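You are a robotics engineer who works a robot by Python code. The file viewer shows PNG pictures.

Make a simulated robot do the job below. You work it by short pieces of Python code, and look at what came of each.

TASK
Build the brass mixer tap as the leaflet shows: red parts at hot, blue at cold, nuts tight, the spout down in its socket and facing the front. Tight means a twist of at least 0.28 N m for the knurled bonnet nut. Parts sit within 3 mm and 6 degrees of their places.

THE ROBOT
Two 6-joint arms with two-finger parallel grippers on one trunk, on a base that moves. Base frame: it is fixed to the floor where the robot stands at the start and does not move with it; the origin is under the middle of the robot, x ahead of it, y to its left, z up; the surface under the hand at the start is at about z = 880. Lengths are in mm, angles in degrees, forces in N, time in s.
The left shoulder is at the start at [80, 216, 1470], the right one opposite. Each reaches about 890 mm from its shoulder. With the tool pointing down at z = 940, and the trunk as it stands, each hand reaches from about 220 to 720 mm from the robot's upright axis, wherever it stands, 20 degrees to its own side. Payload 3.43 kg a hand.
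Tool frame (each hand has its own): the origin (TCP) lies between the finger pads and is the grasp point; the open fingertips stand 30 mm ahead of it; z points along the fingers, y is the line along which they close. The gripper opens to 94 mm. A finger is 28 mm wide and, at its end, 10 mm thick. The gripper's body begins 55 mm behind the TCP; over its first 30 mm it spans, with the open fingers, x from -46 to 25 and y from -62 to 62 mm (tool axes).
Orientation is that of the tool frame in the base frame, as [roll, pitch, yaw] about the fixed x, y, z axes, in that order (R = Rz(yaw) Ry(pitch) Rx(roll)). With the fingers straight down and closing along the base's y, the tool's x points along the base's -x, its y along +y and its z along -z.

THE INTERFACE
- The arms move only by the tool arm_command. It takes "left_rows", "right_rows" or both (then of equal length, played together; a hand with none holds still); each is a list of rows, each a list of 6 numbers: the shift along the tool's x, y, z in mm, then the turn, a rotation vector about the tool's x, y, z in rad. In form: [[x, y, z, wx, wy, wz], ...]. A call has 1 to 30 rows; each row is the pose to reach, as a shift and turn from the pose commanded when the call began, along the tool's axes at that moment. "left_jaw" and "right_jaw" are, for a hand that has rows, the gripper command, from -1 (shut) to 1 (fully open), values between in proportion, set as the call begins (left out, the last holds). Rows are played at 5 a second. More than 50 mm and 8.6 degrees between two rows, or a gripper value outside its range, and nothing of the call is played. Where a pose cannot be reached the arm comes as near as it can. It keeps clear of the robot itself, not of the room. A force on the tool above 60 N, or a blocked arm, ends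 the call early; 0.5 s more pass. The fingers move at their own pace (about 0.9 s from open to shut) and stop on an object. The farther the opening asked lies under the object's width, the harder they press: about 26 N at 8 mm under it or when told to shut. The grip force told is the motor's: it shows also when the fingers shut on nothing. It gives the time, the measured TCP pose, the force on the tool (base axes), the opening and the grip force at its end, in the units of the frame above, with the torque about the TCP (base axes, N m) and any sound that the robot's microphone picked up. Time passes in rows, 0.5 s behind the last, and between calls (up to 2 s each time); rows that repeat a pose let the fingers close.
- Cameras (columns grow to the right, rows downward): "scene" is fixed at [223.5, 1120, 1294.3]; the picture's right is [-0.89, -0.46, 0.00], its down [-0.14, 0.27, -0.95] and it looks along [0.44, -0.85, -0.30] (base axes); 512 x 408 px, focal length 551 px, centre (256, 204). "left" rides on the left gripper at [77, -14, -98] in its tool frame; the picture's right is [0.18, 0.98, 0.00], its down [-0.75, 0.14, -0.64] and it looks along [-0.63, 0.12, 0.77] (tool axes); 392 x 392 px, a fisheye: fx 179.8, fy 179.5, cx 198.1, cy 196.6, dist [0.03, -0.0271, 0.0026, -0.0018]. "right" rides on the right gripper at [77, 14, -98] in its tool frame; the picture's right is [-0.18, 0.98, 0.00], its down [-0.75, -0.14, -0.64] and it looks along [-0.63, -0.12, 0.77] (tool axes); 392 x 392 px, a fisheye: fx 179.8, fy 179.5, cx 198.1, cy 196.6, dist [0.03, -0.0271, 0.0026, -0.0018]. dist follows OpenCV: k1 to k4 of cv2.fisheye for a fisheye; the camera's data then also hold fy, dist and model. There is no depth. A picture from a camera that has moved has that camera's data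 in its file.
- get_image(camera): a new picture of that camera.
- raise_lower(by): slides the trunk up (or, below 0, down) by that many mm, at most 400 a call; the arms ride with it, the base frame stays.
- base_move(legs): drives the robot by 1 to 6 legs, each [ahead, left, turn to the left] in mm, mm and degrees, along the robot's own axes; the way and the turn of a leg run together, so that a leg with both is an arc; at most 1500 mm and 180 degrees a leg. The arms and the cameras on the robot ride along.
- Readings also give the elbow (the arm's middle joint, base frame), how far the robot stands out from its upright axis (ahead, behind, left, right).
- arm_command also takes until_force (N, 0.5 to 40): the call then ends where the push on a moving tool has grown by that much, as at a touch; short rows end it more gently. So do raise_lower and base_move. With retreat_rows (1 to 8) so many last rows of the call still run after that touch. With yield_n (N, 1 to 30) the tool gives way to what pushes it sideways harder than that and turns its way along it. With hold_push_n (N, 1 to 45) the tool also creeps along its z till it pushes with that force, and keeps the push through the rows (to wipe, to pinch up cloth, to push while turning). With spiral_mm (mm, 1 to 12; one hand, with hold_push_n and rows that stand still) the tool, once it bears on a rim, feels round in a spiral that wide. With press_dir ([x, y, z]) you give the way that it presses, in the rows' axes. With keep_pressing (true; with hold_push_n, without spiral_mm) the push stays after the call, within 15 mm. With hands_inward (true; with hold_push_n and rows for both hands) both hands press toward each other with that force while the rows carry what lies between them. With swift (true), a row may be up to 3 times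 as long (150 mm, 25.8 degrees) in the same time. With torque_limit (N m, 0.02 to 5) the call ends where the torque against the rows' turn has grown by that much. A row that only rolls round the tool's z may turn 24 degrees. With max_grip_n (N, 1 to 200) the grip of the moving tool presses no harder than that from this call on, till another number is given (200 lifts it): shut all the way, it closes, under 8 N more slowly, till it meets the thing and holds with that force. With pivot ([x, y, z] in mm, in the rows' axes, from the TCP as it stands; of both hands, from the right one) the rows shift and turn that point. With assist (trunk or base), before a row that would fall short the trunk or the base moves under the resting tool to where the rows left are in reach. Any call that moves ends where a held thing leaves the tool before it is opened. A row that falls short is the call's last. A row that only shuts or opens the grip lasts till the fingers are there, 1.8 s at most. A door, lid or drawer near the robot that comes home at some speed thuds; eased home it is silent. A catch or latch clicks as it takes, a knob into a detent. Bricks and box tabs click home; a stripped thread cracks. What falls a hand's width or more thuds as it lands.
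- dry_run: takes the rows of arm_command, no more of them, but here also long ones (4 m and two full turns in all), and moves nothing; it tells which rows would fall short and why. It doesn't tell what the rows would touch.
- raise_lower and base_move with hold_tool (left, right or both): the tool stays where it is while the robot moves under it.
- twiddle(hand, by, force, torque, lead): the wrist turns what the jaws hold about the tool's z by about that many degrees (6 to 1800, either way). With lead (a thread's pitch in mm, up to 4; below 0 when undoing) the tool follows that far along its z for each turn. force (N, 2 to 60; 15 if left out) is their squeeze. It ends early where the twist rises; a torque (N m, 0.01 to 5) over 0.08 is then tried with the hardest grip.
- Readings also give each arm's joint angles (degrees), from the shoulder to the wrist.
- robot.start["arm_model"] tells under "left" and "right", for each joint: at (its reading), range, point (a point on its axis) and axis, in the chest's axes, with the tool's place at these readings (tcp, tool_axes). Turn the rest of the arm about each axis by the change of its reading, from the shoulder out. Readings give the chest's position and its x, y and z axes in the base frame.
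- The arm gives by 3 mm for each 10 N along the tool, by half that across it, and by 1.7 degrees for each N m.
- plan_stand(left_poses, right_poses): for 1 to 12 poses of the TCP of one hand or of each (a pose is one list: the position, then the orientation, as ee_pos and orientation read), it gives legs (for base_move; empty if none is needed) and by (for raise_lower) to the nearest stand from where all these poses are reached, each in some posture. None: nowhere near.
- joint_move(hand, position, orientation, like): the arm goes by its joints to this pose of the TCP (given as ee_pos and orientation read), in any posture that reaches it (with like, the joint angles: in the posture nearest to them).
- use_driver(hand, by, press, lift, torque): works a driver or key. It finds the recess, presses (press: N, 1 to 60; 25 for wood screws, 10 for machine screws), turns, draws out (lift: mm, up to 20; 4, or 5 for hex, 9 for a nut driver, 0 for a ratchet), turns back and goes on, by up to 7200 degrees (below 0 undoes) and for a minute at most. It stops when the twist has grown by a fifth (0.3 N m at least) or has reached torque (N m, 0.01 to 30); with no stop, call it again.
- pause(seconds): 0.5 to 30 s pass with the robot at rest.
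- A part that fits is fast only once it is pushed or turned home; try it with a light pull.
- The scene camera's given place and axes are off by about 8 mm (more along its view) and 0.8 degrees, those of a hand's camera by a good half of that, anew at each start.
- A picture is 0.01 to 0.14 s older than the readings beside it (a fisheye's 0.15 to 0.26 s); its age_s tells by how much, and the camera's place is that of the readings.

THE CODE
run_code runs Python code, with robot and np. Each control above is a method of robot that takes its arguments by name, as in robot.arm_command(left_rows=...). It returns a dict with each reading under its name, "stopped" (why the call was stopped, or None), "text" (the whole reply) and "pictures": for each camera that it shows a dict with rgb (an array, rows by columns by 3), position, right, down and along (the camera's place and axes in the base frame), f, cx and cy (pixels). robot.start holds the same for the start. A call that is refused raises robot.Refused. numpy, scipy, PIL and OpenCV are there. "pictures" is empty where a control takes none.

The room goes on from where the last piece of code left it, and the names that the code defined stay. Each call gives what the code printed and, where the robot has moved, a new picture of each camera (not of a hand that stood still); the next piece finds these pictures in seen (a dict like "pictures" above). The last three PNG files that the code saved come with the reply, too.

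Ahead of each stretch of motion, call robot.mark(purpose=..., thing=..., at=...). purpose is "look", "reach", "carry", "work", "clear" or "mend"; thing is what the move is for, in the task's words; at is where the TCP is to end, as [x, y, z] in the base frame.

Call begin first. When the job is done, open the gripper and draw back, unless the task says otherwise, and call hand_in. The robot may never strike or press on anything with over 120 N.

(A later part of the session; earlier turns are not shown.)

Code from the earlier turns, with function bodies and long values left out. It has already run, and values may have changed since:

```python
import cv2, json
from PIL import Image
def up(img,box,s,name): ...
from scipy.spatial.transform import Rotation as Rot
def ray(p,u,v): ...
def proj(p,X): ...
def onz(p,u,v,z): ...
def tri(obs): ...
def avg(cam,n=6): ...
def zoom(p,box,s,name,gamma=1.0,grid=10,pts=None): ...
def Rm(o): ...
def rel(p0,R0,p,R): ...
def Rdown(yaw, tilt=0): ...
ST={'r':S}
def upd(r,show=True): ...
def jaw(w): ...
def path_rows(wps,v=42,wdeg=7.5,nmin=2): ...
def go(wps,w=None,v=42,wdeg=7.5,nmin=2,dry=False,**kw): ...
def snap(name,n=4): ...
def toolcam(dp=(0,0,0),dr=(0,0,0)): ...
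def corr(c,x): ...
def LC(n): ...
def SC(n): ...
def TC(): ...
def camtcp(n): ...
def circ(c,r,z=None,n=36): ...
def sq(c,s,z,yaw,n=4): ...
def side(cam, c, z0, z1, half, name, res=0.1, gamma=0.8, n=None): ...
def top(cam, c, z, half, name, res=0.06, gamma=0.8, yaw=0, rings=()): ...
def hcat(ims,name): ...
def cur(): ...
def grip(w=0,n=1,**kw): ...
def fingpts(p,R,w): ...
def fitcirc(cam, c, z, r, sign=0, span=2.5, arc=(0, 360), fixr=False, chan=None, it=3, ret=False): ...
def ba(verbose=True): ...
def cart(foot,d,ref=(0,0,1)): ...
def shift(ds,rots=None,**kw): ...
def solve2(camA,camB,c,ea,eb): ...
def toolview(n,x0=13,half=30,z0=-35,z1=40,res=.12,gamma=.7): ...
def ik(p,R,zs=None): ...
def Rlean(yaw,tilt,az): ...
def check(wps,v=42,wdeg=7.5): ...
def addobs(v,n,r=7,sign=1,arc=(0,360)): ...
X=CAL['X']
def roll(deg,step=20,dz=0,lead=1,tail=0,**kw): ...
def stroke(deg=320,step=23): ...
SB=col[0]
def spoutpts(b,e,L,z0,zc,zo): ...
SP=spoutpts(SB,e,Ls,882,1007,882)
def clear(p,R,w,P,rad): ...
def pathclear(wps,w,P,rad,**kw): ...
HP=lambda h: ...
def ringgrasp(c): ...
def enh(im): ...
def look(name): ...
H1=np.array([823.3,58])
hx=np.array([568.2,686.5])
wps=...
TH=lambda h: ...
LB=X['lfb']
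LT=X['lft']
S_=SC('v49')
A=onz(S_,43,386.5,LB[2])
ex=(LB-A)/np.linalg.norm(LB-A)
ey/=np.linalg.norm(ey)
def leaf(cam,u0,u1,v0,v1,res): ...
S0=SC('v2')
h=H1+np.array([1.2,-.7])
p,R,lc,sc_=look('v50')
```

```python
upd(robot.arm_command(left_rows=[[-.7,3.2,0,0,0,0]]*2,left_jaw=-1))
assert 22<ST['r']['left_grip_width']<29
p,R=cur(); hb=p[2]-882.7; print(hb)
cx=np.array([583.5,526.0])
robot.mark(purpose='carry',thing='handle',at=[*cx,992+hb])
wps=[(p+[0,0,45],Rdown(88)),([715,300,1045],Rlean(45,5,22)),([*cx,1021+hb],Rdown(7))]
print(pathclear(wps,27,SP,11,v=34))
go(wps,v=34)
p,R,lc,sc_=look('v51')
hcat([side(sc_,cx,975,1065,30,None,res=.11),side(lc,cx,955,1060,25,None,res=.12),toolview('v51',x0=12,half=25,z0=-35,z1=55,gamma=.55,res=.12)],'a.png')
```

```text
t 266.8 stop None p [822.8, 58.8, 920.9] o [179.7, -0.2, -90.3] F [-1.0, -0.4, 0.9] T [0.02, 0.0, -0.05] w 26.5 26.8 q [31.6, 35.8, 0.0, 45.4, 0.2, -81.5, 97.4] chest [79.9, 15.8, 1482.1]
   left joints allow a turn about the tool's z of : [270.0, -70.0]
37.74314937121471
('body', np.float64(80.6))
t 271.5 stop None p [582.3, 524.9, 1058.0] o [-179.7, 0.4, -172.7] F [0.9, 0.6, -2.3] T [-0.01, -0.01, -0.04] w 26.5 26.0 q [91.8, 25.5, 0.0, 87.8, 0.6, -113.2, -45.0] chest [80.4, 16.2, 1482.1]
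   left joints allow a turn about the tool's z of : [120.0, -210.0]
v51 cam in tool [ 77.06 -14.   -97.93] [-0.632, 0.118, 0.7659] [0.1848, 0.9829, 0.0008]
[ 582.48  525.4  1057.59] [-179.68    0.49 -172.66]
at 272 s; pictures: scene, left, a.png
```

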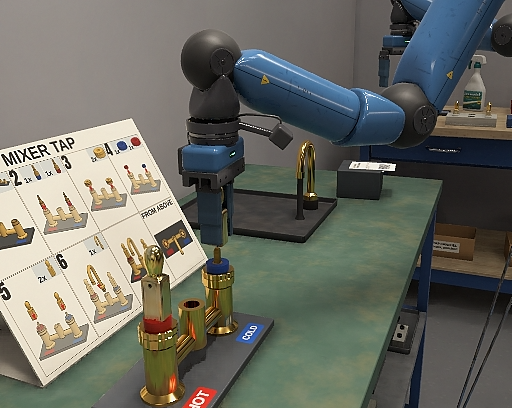

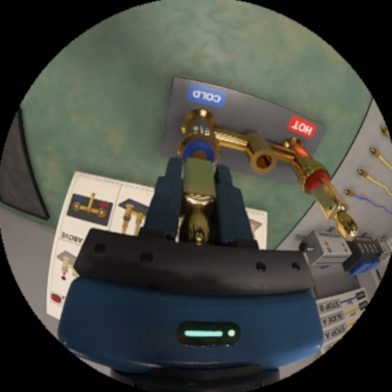

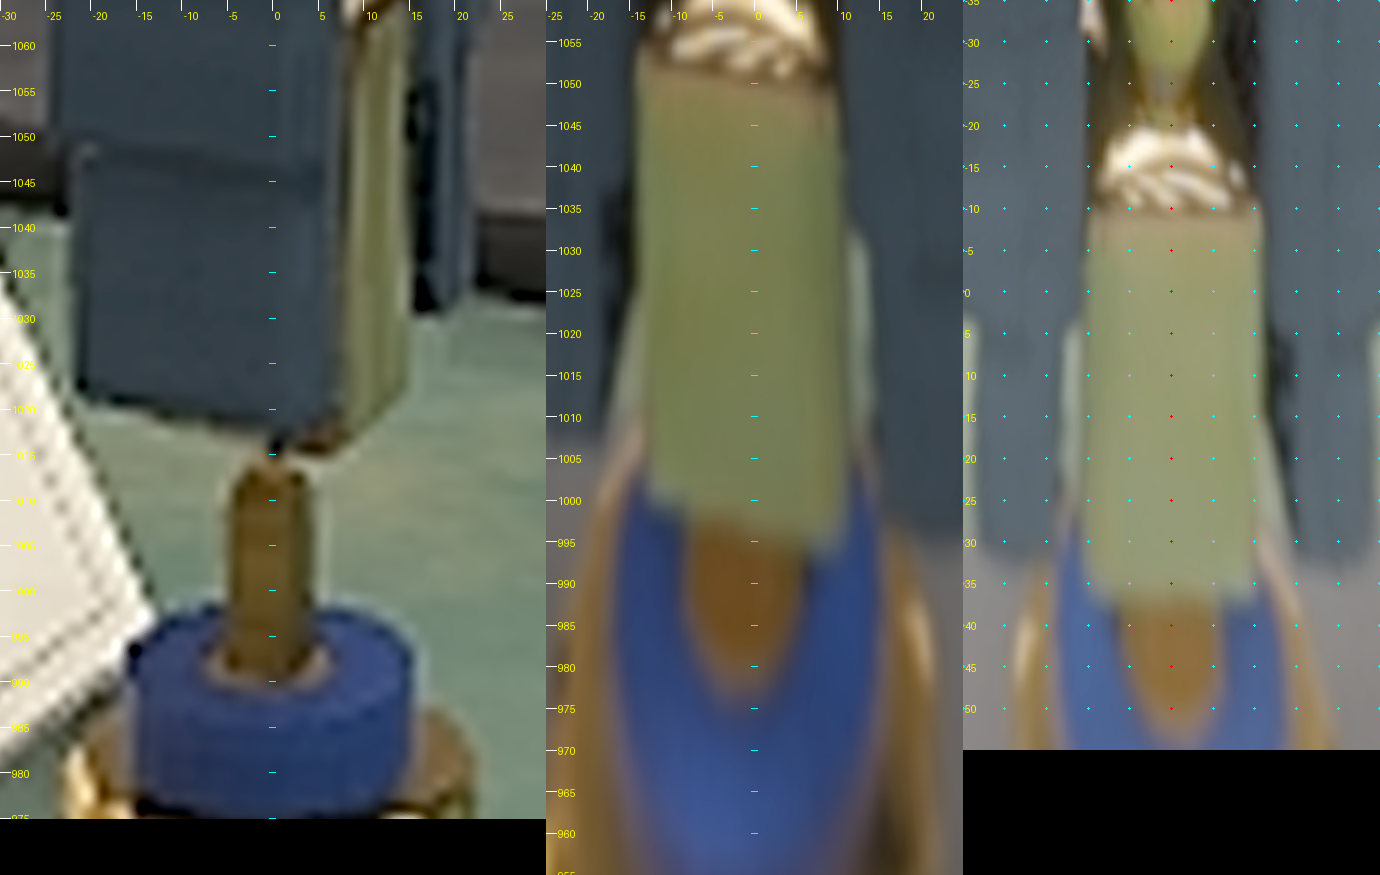

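```python
shift([[0.2,0,-z] for z in (3,6,8,10,13,16,20,24,27,30,33,36)],until_force=10)
p,R,lc,sc_=look('v52'); print(p[2]-hb)
hcat([side(sc_,cx,965,1055,30,None,res=.11),side(lc,cx,955,1060,25,None,res=.12),toolview('v52',x0=12,half=25,z0=-35,z1=55,gamma=.55,res=.12)],'a.png')
SM=(SB[:2]+np.array([670,13]))/2; e=np.array([670,13])-SB[:2]; Ls=np.linalg.norm(e); e/=Ls; nrm=np.array([e[1],-e[0],0]); print(Ls,np.degrees(np.arctan2(e[1],e[0])))
hcat([side(LC('v33'),SM,870,1075,75,None,res=.25,n=nrm,gamma=.6),side(SC('v49'),SB,870,1075,50,None,res=.25,gamma=.7)],'b.png')
```

```text
t 274.9 stop stopped in row 12 (left hand): the force on the tool changed by as much as was asked; the commanded pose now lies on the row's line, as far along as the tool got p [581.7, 527.2, 1031.5] o [179.9, 0.6, -172.7] F [2.0, 1.6, -1.7] T [0.04, -0.03, -0.02] w 26.5 25.5 q [91.9, 24.4, 0.0, 84.7, 0.3, -108.5, -45.2] chest [80.4, 16.6, 1482.6]
   left joints allow a turn about the tool's z of : [120.0, -210.0]
   stopped in row 12 (left hand) : the force on the tool changed by as much as was asked; the commanded pose now lies on the row's line, as far along as the tool got
v52 cam in tool [ 76.86 -14.03 -97.91] [-0.6301, 0.1192, 0.7673] [0.1852, 0.9827, -0.0006]
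[ 582.29  527.29 1031.01] [ 179.89    0.5  -172.6 ]
993.2661371752047
84.47625506120494 93.99652994310124
at 275 s; pictures: scene, left, a.png, b.png
```

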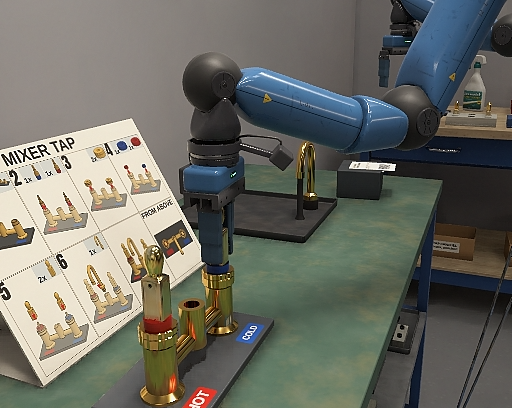

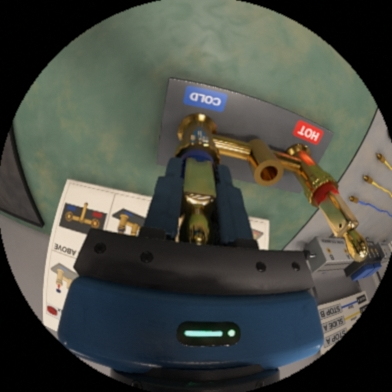

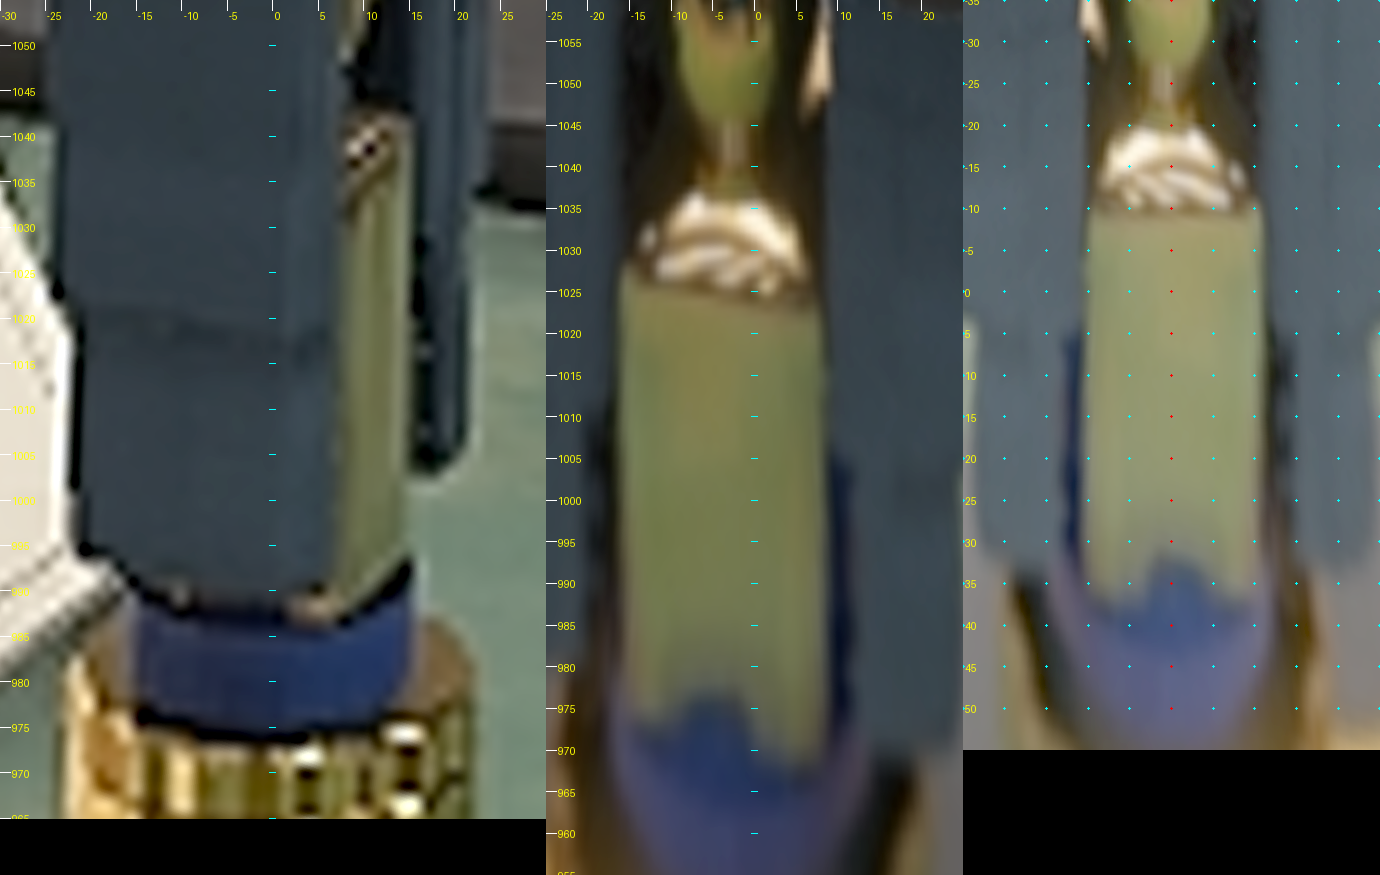

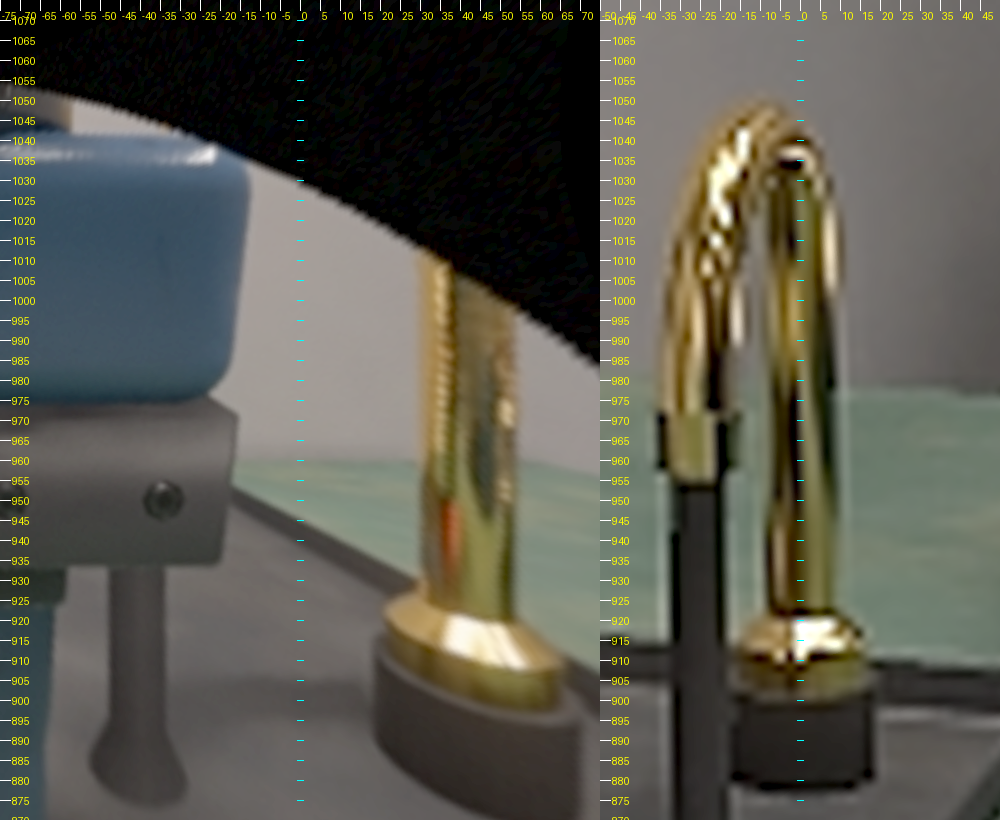

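```python
p,R=cur()
robot.mark(purpose='clear',thing='handle',at=[p[0]+50,p[1]+6,1085])
grip(50)
upd(robot.raise_lower(by=23))
p,R=cur()
SP=spoutpts(SB,e,Ls,882,1008,882)
gs=np.r_[SB[:2]+6*e,1013]
robot.mark(purpose='reach',thing='spout',at=list(gs))
wps=[([p[0]+28,p[1]+3,1085],Rdown(8,3)),([p[0]+65,p[1]-15,1102],Rlean(14,8,40)),([690,220,1110],Rlean(62,16,12)),([gs[0],gs[1]+12,1100],Rlean(92,11,-25)),([gs[0],gs[1],1045],Rdown(94))]
print(pathclear(wps,50,np.vstack([TH(hx),TH(cx)]),11),pathclear(wps,50,SP,9.5))
check(wps)
```

```text
t 276.7 stop None p [581.3, 527.4, 1031.6] o [180.0, 0.6, -172.7] F [0.4, -0.2, 0.8] T [0.0, 0.02, -0.01] w 50.3 0.1 q [92.0, 24.4, 0.0, 84.6, 0.3, -108.5, -45.2] chest [80.2, 16.3, 1482.7]
   left_mean force : [0.41, 0.71, 0.02]
   right_mean force : [-0.05, -0.06, -0.03]
   left joints allow a turn about the tool's z of : [120.0, -210.0]
t 277.7 stop None p [581.1, 528.5, 1055.1] o [180.0, 0.6, -172.7] F [-0.7, 0.5, -0.2] T [-0.02, 0.01, -0.02] w 50.3 0.0 q [92.0, 24.3, 0.0, 84.5, 0.3, -108.4, -45.3] chest [82.1, 16.9, 1505.5]
('t-', np.float64(10.6)) ('t+', np.float64(13.8))
[ 591.45  530.45 1068.98] {'d': 551, 'q1': 92, 'q6': 110, 'elz': 1195}
[ 617.7   529.46 1090.47] {'d': 550, 'q1': 90, 'q6': 110, 'elz': 1202}
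[ 646.58  510.96 1102.25] {'d': 537, 'q1': 86, 'q6': 108, 'elz': 1199}
[ 657.46  485.75 1104.45] {'d': 525, 'q1': 83, 'q6': 109, 'elz': 1193}
[ 666.74  452.91 1106.22] {'d': 509, 'q1': 80, 'q6': 110, 'elz': 1186}
[ 674.45  414.35 1107.6 ] {'d': 490, 'q1': 76, 'q6': 111, 'elz': 1177}
[ 680.59  371.97 1108.62] {'d': 470, 'q1': 72, 'q6': 112, 'elz': 1169}
[ 685.19  327.67 1109.34] {'d': 450, 'q1': 66, 'q6': 112, 'elz': 1162}
[ 688.25  283.35 1109.77] {'d': 433, 'q1': 60, 'q6': 111, 'elz': 1157}
[ 689.79  240.92 1109.97] {'d': 419, 'q1': 54, 'q6': 110, 'elz': 1153}
[ 689.81  200.86 1109.97] {'d': 412, 'q1': 48, 'q6': 111, 'elz': 1151}
[ 688.36  156.2  1109.69] {'d': 409, 'q1': 42, 'q6': 112, 'elz': 1150}
[ 685.88  108.53 1109.07] {'d': 410, 'q1': 35, 'q6': 113, 'elz': 1151}
[ 682.88   61.23 1108.03] {'d': 416, 'q1': 28, 'q6': 114, 'elz': 1152}
[ 679.86   17.69 1106.52] {'d': 425, 'q1': 22, 'q6': 114, 'elz': 1154}
[ 677.32  -18.7  1104.47] {'d': 435, 'q1': 18, 'q6': 113, 'elz': 1156}
[ 675.74  -44.55 1101.81] {'d': 444, 'q1': 15, 'q6': 113, 'elz': 1158}
[ 675.47  -57.78 1092.97] {'d': 461, 'q1': 13, 'q6': 113, 'elz': 1162}
[ 675.47  -64.07 1060.7 ] {'d': 495, 'q1': 13, 'q6': 112, 'elz': 1165}
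[ 675.47  -65.29 1045.  ] {'d': 511, 'q1': 13, 'q6': 112, 'elz': 1167}
every row is in reach
at 278 s; pictures: scene, right, left
```

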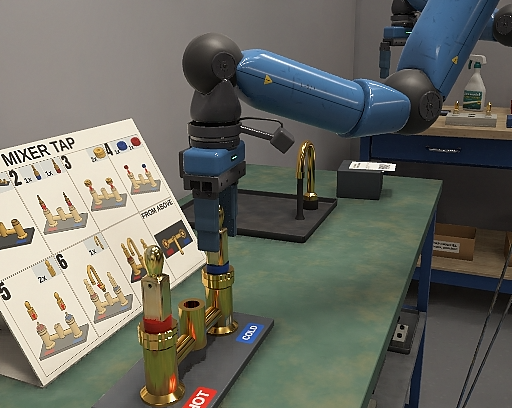

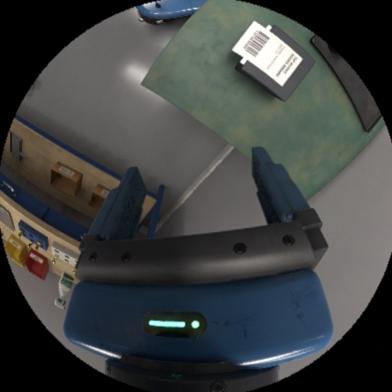

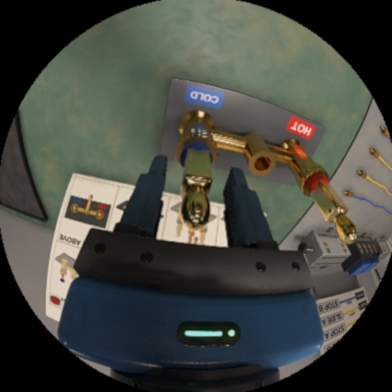

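```python
go(wps,v=38)
p,R,lc,sc_=look('v53')
zoom(lc,(130,90,270,260),5.5,'a.png',gamma=.7,pts=proj(lc,np.vstack([SP,circ(SB,16,912)]))); i1=Image.open('a.png').copy()
hcat([i1,side(sc_,SB,870,1100,55,None,res=.25,gamma=.7)],'a.png')
hcat([side(sc_,cx,950,1085,28,None,res=.15),side(sc_,hx,950,1085,28,None,res=.15)],'b.png')
```

```text
t 283.3 stop None p [676.5, -68.4, 1047.4] o [179.8, -0.3, -86.0] F [0.4, 0.6, 0.5] T [-0.01, 0.03, 0.06] w 50.3 0.0 q [12.7, 16.0, 0.0, 95.9, 0.4, -111.9, 120.8] chest [82.0, 16.8, 1505.5]
   left joints allow a turn about the tool's z of : [290.0, -50.0]
v53 cam in tool [ 76.95 -14.02 -97.83] [-0.6304, 0.1186, 0.767] [0.1848, 0.9828, -0.0001]
[ 676.2  -68.3 1046. ] [179.74  -0.34 -85.96]
at 284 s; pictures: scene, left, a.png, b.png
```

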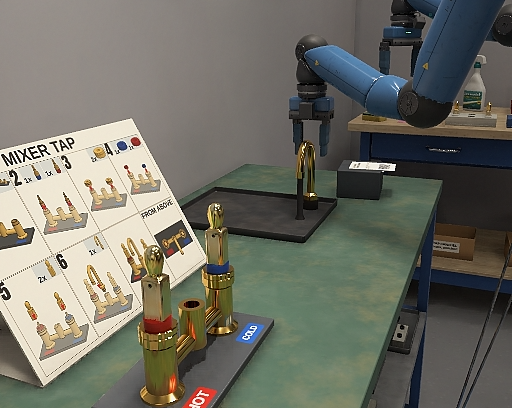

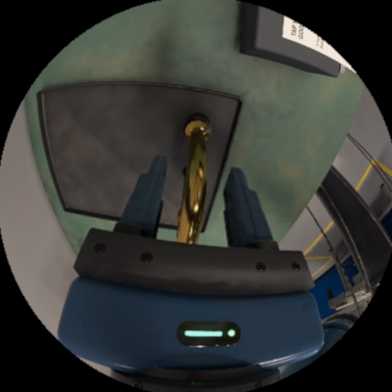

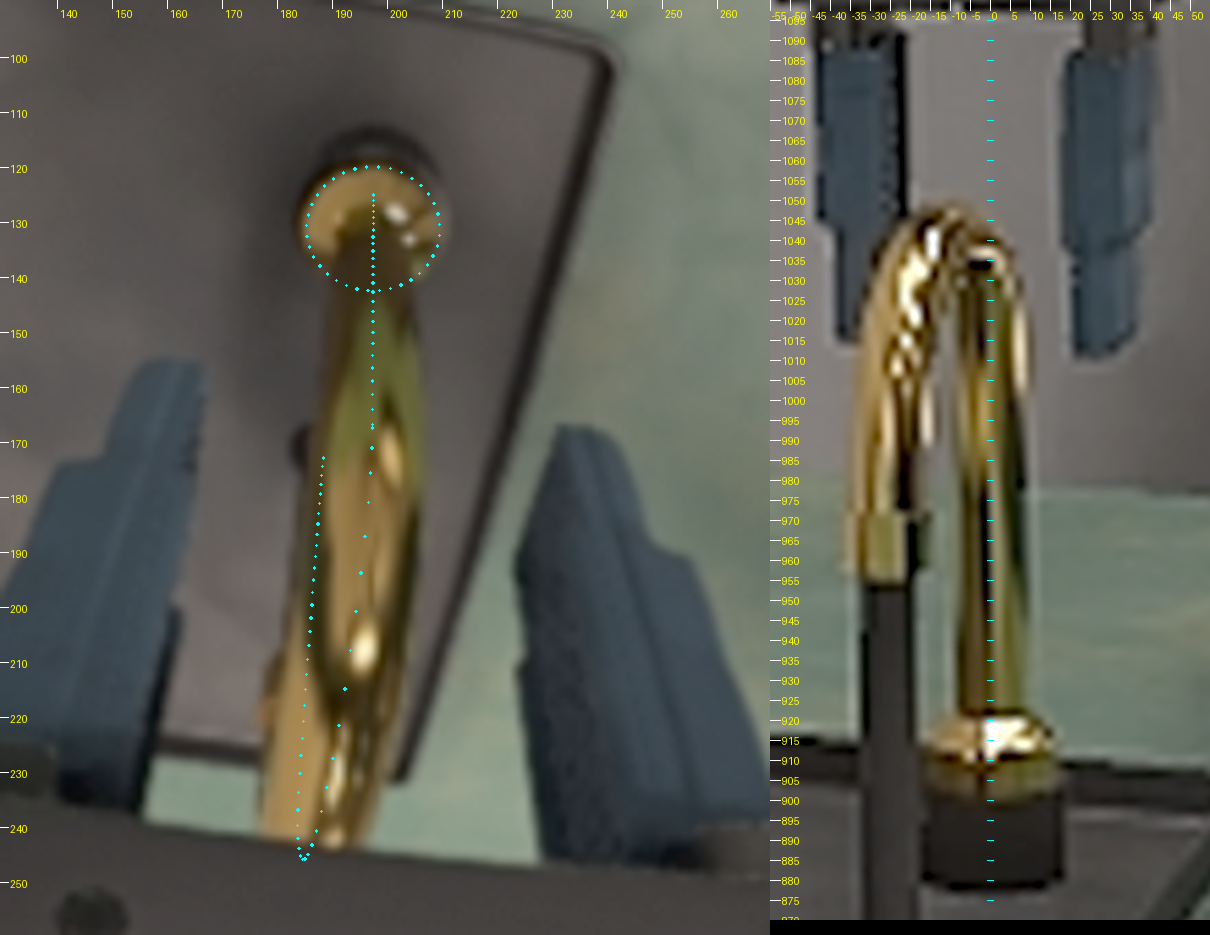

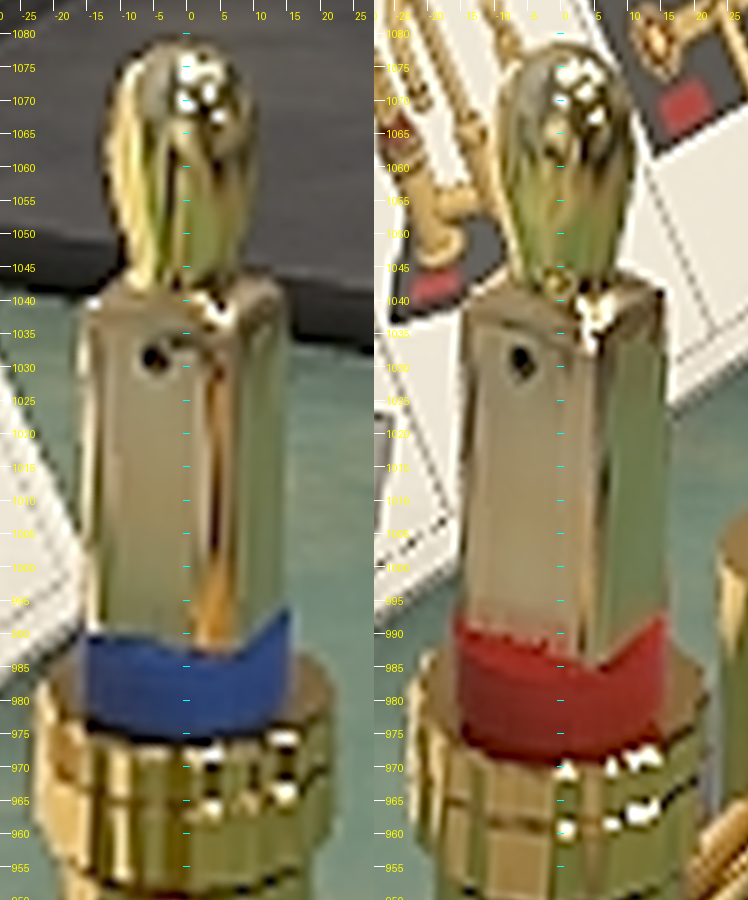

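```python
go([(gs+[0,0,18],Rdown(94)),(gs,Rdown(94))],v=12,w=40)
grip(0)
assert 15<ST['r']['left_grip_width']<26
snap('v54'); pg,Rgs=camtcp('v54'); print(pg)
robot.mark(purpose='carry',thing='spout',at=[570,606,1076])
shift([[0,0,z] for z in (4,10,18,27,36,43,46)],until_force=15)
p,R,lc,sc_=look('v55'); print(ST['r']['left_mean force'],ST['r']['left_ft_torque'])
hcat([side(SC(v),SB,870,1120,50,None,res=.25,gamma=.7) for v in ('v54','v55')],'a.png')
ims=[]
for v in ('v54','v55'):
    zoom(LC(v),(155,100,245,250),6,'b.png',gamma=.7); ims.append(Image.open('b.png').copy())
hcat(ims,'b.png')
```

```text
t 285.2 stop None p [675.6, -65.0, 1014.4] o [-179.9, 0.3, -86.0] F [-0.2, 0.4, 0.0] T [0.01, 0.02, -0.03] w 40.2 0.2 q [12.7, 14.7, 0.0, 91.7, -0.4, -106.4, 120.5] chest [82.1, 16.8, 1505.5]
   left joints allow a turn about the tool's z of : [290.0, -50.0]
t 286.2 stop None p [675.9, -65.1, 1014.0] o [-180.0, 0.3, -86.0] F [-0.1, -0.8, 0.5] T [0.01, 0.03, 0.02] w 21.7 26.0 q [12.7, 14.7, 0.0, 91.5, -0.4, -106.4, 120.5] chest [82.0, 16.7, 1505.5]
   left_mean force : [0.23, 0.14, 0.02]
   right_mean force : [-0.27, -0.06, -0.03]
   left joints allow a turn about the tool's z of : [290.0, -50.0]
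v54 cam in tool [ 76.91 -14.07 -97.55] [-0.6312, 0.1179, 0.7666] [0.1844, 0.9829, 0.0008]
[ 676.25  -64.55 1011.78]
t 289.2 stop None p [674.3, -64.6, 1060.3] o [-179.9, 0.3, -86.0] F [-0.1, 0.4, -2.6] T [-0.1, -0.01, -0.02] w 21.7 26.4 q [12.7, 16.1, 0.0, 98.3, -0.3, -114.4, 120.4] chest [82.4, 16.7, 1505.5]
   left joints allow a turn about the tool's z of : [290.0, -50.0]
v55 cam in tool [ 76.93 -13.88 -97.99] [-0.6313, 0.1189, 0.7663] [0.1843, 0.9828, -0.0006]
[ 673.56  -64.24 1060.31] [179.96   0.37 -86.  ]
[-0.2, 0.14, -2.25] [-0.06, 0.02, -0.04]
at 290 s; pictures: scene, left, a.png, b.png
```

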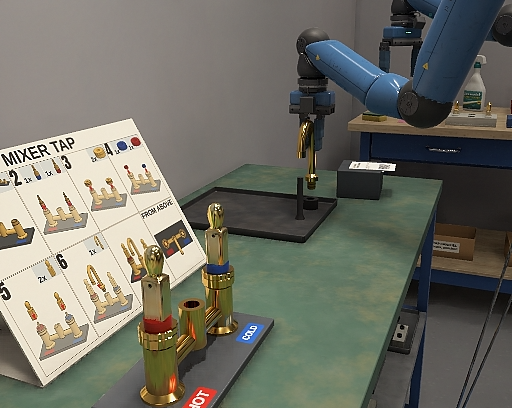

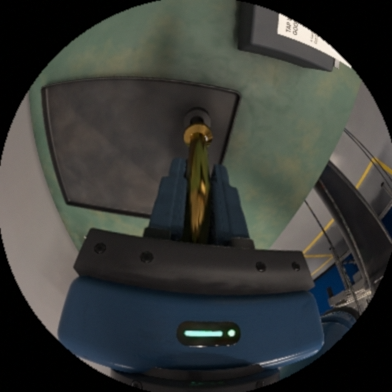

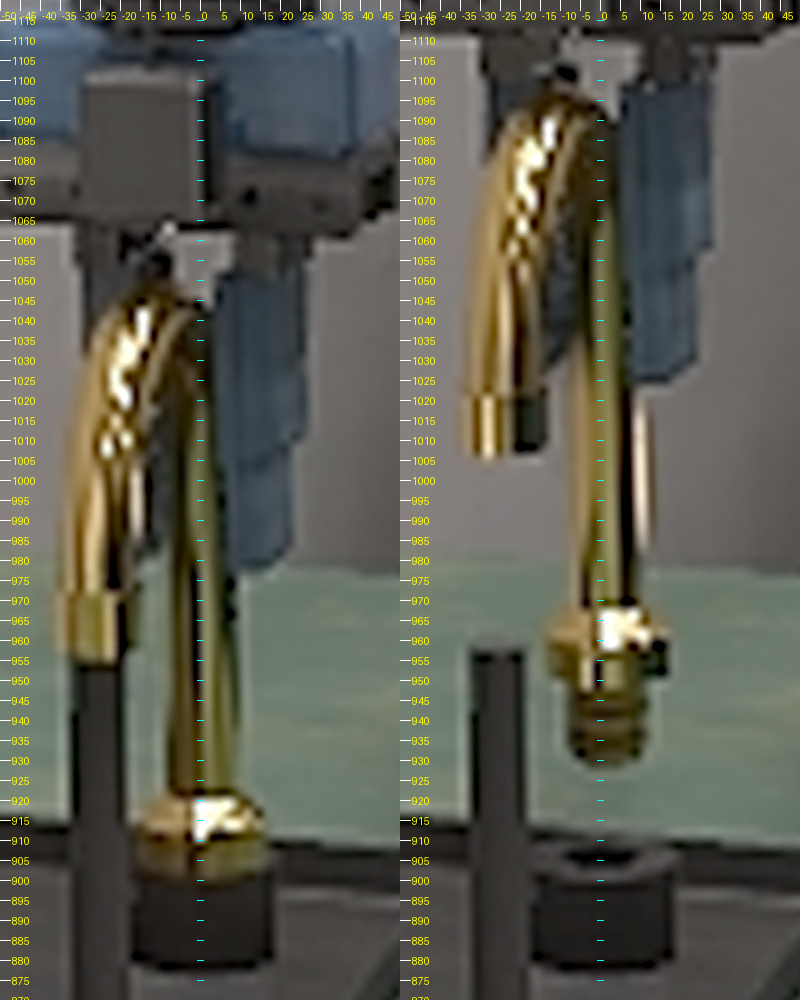

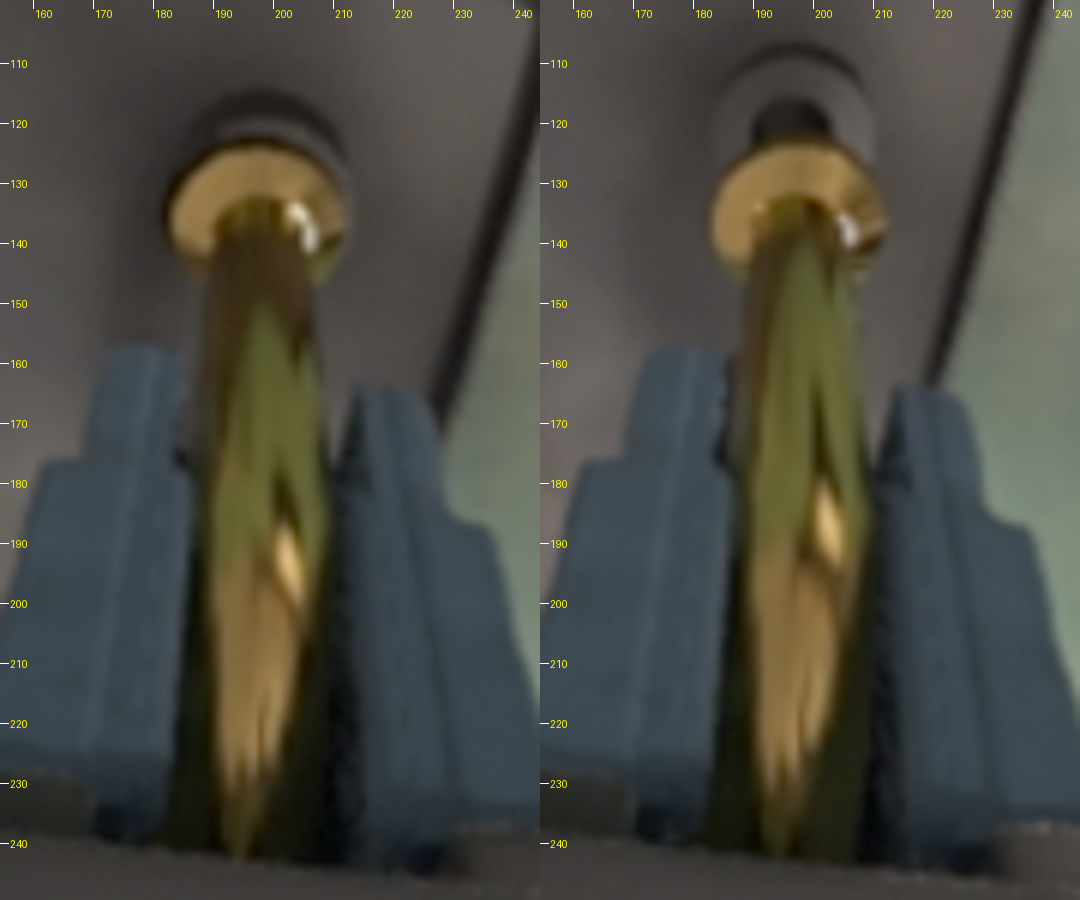

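```python
SPh=spoutpts(SB,e,Ls,884,1008,975)
SPT=(SPh-np.array([675.5,-65.0,1013]))@Rdown(94)
mx=np.array([575.6,606.4])
Rf=Rdown(185.2); tp=np.r_[mx,968+8]-Rf@SPT[0]; print(tp)
wps=[([730,0,1068],Rlean(101,2,-15)),([722,300,1088],Rlean(138,5,22)),([685,500,1124],Rdown(172)),([640,598,1122],Rdown(185.2)),(tp,Rf)]
OBST=np.vstack([TH(hx),TH(cx),[[*c,z] for c in (hx,cx) for z in range(890,1000,5)],[[670,13,z] for z in range(885,972,4)]])
LEAF=np.array([A+ex*u+ey*v for u in range(0,426,15) for v in range(0,302,15)])
rows,pp=path_rows(wps,v=33); p0,R0=cur(); print(len(rows))
dm=[];dl=[]
for r_,q in zip(rows,pp):
    W=q+SPT@(R0@Rot.from_rotvec(r_[3:]).as_matrix()).T
    dm.append(np.linalg.norm(W[:,None]-OBST[None],axis=2).min()); dl.append(np.linalg.norm(W[:,None]-LEAF[None],axis=2).min())
print(np.round(dm),np.round(dl),pathclear(wps,22,OBST,12,v=33),pathclear(wps,22,LEAF,3,v=33))
print(clear(tp-[0,0,31],Rf,50,OBST,11))
check(wps,v=33)
```

```text
[ 569.34  605.88 1105.  ]
25
[ 60.  68.  69.  65.  74.  93. 119. 149. 181. 215. 232. 203. 175. 148.
 121.  95.  71.  49.  32.  36.  58.  72.  85.  80.  80.] [315. 289. 263. 239. 216. 193. 172. 154. 137. 103.  71.  47.  42.  47.
  54.  64.  73.  82.  89.  97. 107. 121. 142. 163. 173.] ('t+', np.float64(47.9)) ('t-', np.float64(77.1))
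('f-', np.float64(26.5))
[ 686.54  -53.88 1061.68] {'d': 506, 'q1': 14, 'q6': 114, 'elz': 1170}
[ 712.04  -32.22 1064.49] {'d': 516, 'q1': 18, 'q6': 113, 'elz': 1175}
[ 729.15   -6.66 1067.35] {'d': 519, 'q1': 22, 'q6': 112, 'elz': 1177}
[ 729.94   21.36 1069.84] {'d': 510, 'q1': 25, 'q6': 113, 'elz': 1174}
[ 729.66   51.52 1072.01] {'d': 503, 'q1': 29, 'q6': 113, 'elz': 1172}
[ 729.19   83.4  1073.95] {'d': 496, 'q1': 33, 'q6': 114, 'elz': 1170}
[ 728.51  116.58 1075.76] {'d': 492, 'q1': 37, 'q6': 114, 'elz': 1168}
[ 727.66  150.63 1077.57] {'d': 489, 'q1': 41, 'q6': 114, 'elz': 1168}
[ 726.63  185.14 1079.46] {'d': 489, 'q1': 46, 'q6': 114, 'elz': 1168}
[ 725.44  219.67 1081.56] {'d': 490, 'q1': 50, 'q6': 114, 'elz': 1170}
[ 724.1   253.82 1083.95] {'d': 494, 'q1': 54, 'q6': 113, 'elz': 1172}
[ 722.62  287.16 1086.76] {'d': 499, 'q1': 58, 'q6': 113, 'elz': 1175}
[ 720.7   319.55 1090.55] {'d': 508, 'q1': 62, 'q6': 113, 'elz': 1180}
[ 717.19  351.84 1096.75] {'d': 517, 'q1': 66, 'q6': 114, 'elz': 1187}
[ 712.2   384.04 1104.34] {'d': 527, 'q1': 69, 'q6': 115, 'elz': 1195}
[ 705.97  416.04 1112.09] {'d': 537, 'q1': 73, 'q6': 115, 'elz': 1204}
[ 698.73  447.75 1118.74] {'d': 550, 'q1': 76, 'q6': 115, 'elz': 1214}
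[ 690.73  479.06 1123.05] {'d': 563, 'q1': 79, 'q6': 115, 'elz': 1225}
[ 682.09  510.54 1123.98] {'d': 579, 'q1': 83, 'q6': 113, 'elz': 1236}
[ 671.16  547.49 1123.67] {'d': 596, 'q1': 86, 'q6': 111, 'elz': 1250}
[ 657.01  580.99 1122.99] {'d': 612, 'q1': 89, 'q6': 108, 'elz': 1263}
[ 639.16  598.25 1121.94] {'d': 614, 'q1': 92, 'q6': 108, 'elz': 1265}
[ 612.35  603.34 1116.67] {'d': 604, 'q1': 94, 'q6': 109, 'elz': 1254}
[ 583.35  605.62 1108.82] {'d': 593, 'q1': 97, 'q6': 110, 'elz': 1241}
[ 569.34  605.88 1105.  ] {'d': 588, 'q1': 98, 'q6': 110, 'elz': 1235}
every row is in reach
at 290 s; pictures: scene
```

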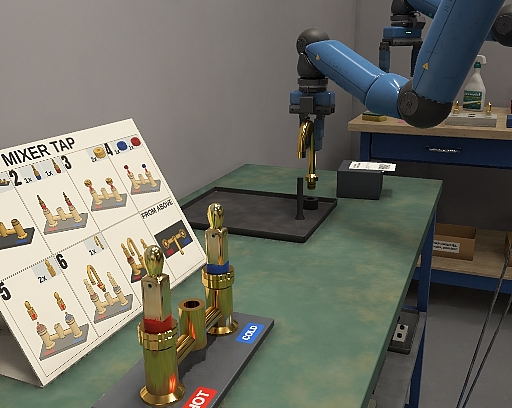

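```python
wps=[([730,0,1068],Rlean(101,3,-15)),([720,300,1090],Rlean(138,7,22)),([695,500,1130],Rlean(168,3,40)),([645,600,1125],Rdown(185.2)),(tp+[0,0,1],Rf)]
go(wps,v=33)
p,R,lc,sc_=look('v56'); print(p+R@SPT[0])
hcat([side(sc_,mx,945,1050,30,None,res=.12),side(lc,mx,880,1080,28,None,res=.22),top(lc,mx,968,28,None,res=.11,yaw=185.2,rings=(10,17.2))],'a.png')
```

```text
t 295.4 stop None p [569.9, 608.0, 1102.0] o [179.8, 0.1, 5.1] F [0.0, 0.5, -1.8] T [0.03, -0.02, 0.0] w 21.7 25.5 q [97.7, 36.7, 0.0, 72.6, 0.0, -109.5, 126.8] chest [82.5, 17.3, 1505.5]
   left joints allow a turn about the tool's z of : [290.0, -40.0]
v56 cam in tool [ 76.95 -14.05 -97.99] [-0.6307, 0.1188, 0.7669] [0.1854, 0.9827, 0.0003]
[ 569.53  607.63 1103.17] [179.88   0.1    5.22]
[575.58 607.87 974.16]
at 296 s; pictures: scene, left, a.png
```

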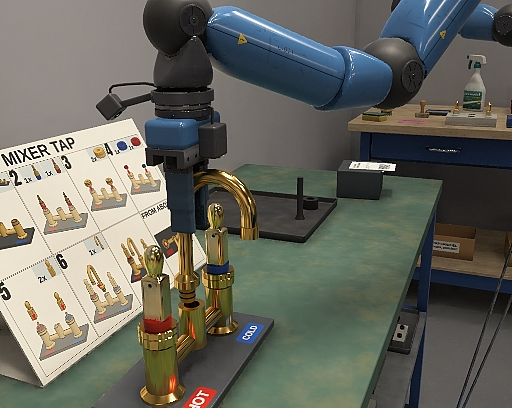

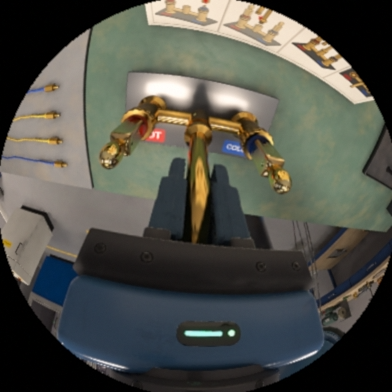

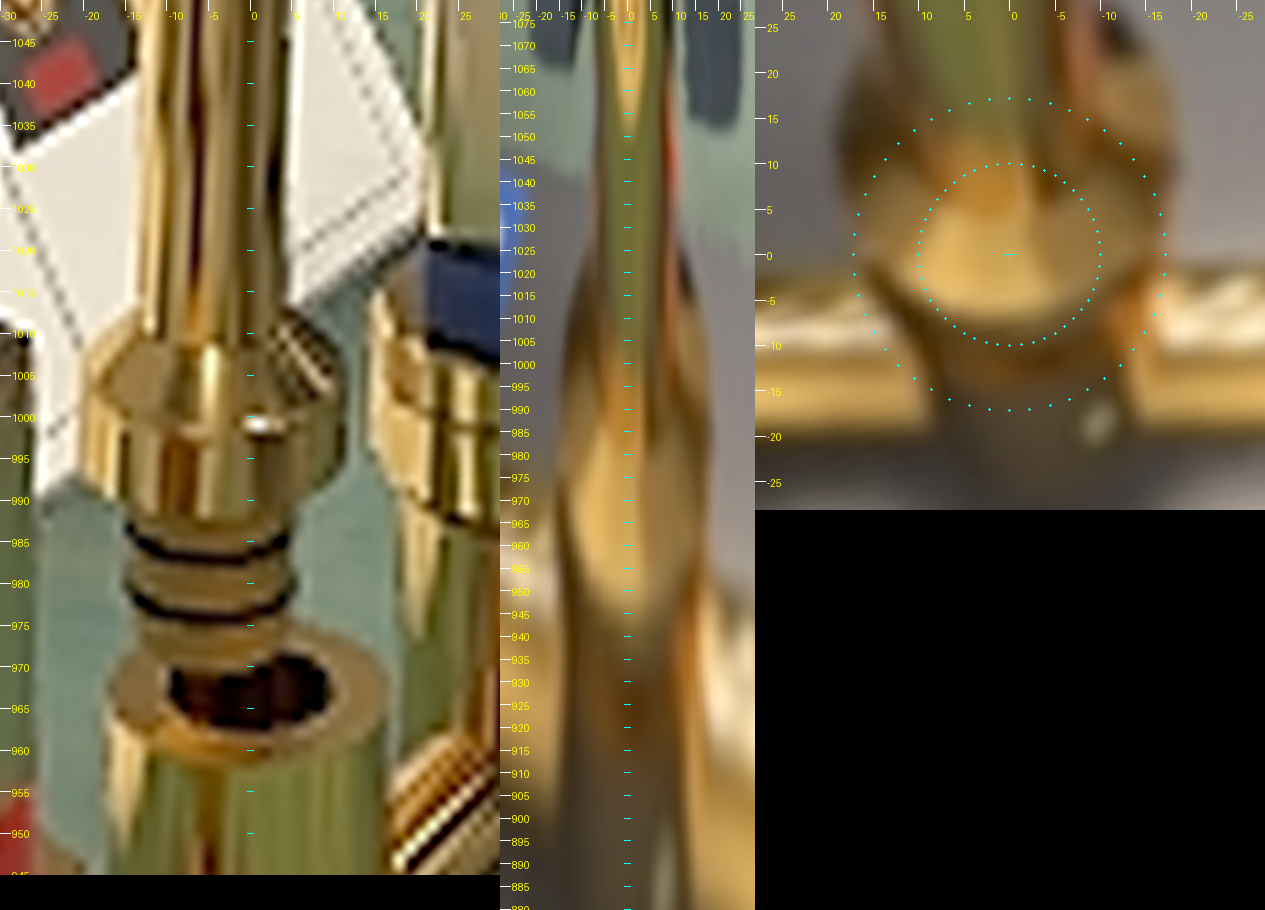

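```python
hx=np.array([568.3,686.5]);cx=np.array([583.0,526.3])
hcat([top(lc,cx,982,35,None,res=.14,yaw=185.2,rings=(22,)),top(lc,mx,1004,30,None,res=.12,yaw=185.2,rings=(16,)),top(lc,hx,982,35,None,res=.14,yaw=185.2,rings=(22,))],'a.png')
hcat([top(lc,cx,890,35,None,res=.14,yaw=185.2,rings=(26,)),top(lc,mx,890,140,None,res=.56,yaw=185.2),top(lc,hx,890,35,None,res=.14,yaw=185.2,rings=(26,))],'b.png')
hcat([top(lc,cx,1064,25,None,res=.1,yaw=185.2,rings=(10.5,)),top(lc,hx,1064,25,None,res=.1,yaw=185.2,rings=(10.5,))],'c.png')
```

```text
at 296 s; pictures: a.png, b.png, c.png
```

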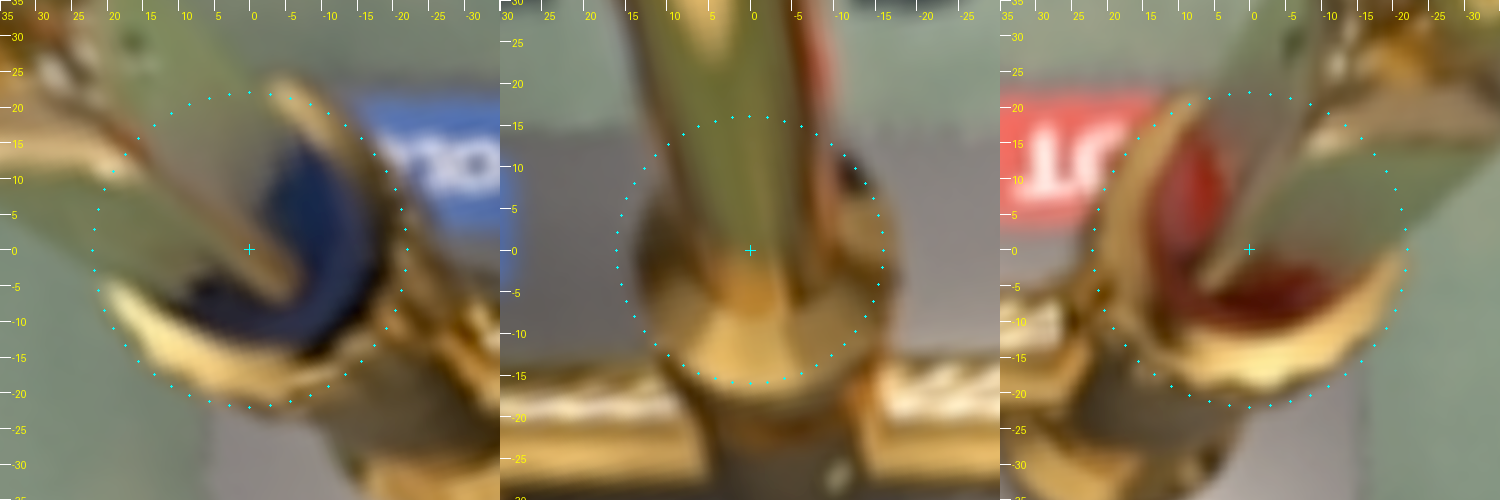

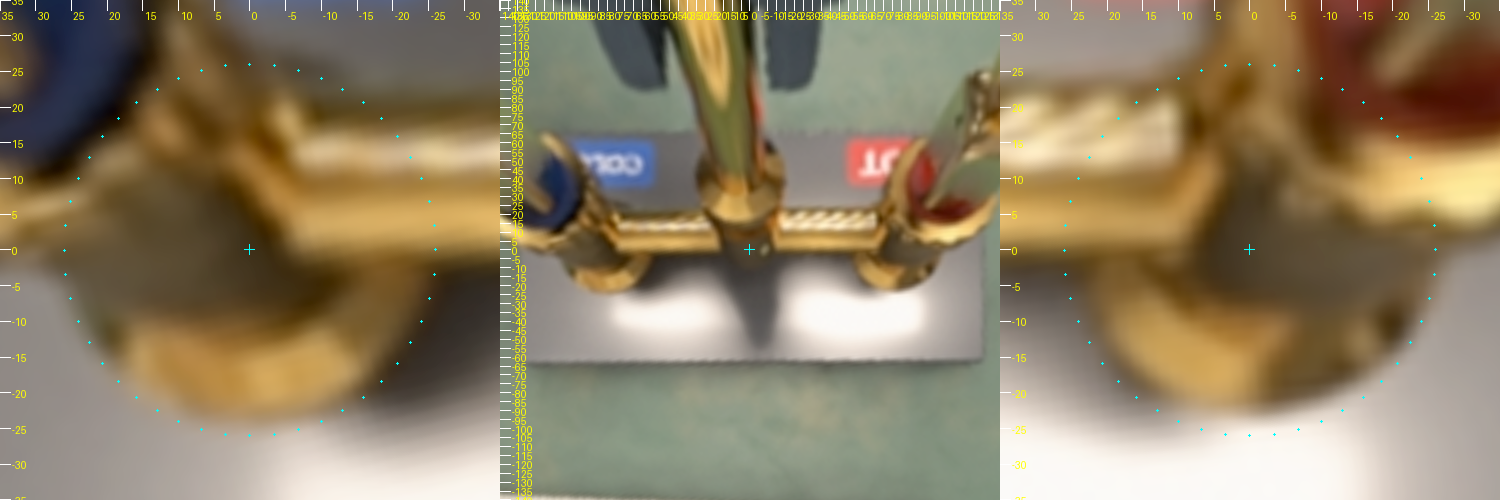

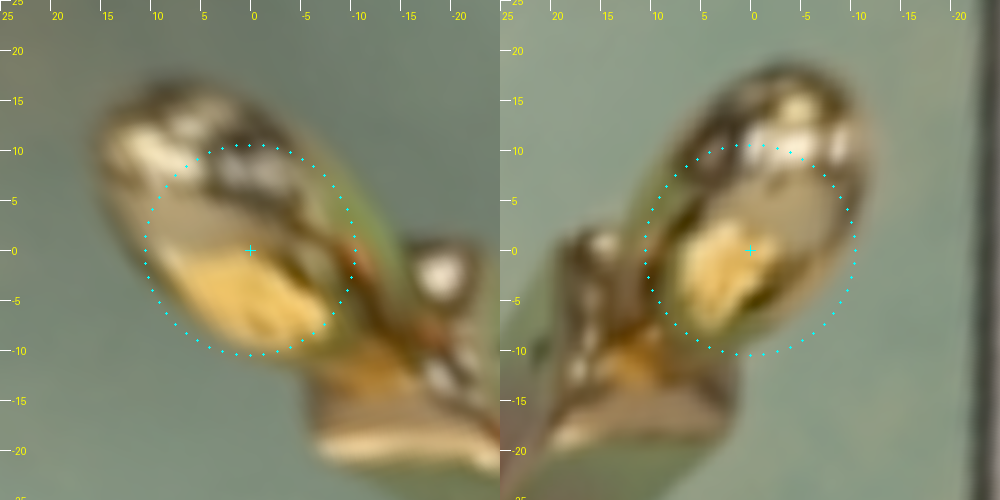

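```python
dxy=[-4.15,-2.15]
shift([[*dxy,-z] for z in (0,2,4,6,8,10,13,16,19,22,25,28,31,34,36)],until_force=10)
p,R,lc,sc_=look('v57'); print(p+R@SPT[0],ST['r']['left_mean force'],ST['r']['left_ft_torque'])
hcat([side(sc_,mx,945,1050,30,None,res=.12),side(lc,mx,880,1080,28,None,res=.22)],'a.png')
```

```text
t 299.5 stop stopped in row 15 (left hand): the force on the tool changed by as much as was asked; the commanded pose now lies on the row's line, as far along as the tool got p [567.6, 605.8, 1074.3] o [179.8, 0.4, 5.2] F [-0.9, -0.1, 1.1] T [-0.02, 0.0, 0.0] w 21.7 26.3 q [97.9, 35.3, 0.0, 70.2, -0.1, -105.8, 126.6] chest [82.3, 17.2, 1505.5]
   left joints allow a turn about the tool's z of : [290.0, -40.0]
   stopped in row 15 (left hand) : the force on the tool changed by as much as was asked; the commanded pose now lies on the row's line, as far along as the tool got
v57 cam in tool [ 76.94 -13.98 -98.43] [-0.6299, 0.1183, 0.7676] [0.1851, 0.9826, 0.0006]
[ 567.25  605.45 1076.38] [179.83   0.18   5.29]
[573.15 605.57 947.36] [-0.09, 0.18, 1.27] [0.0, -0.01, -0.03]
at 300 s; pictures: scene, left, a.png
```

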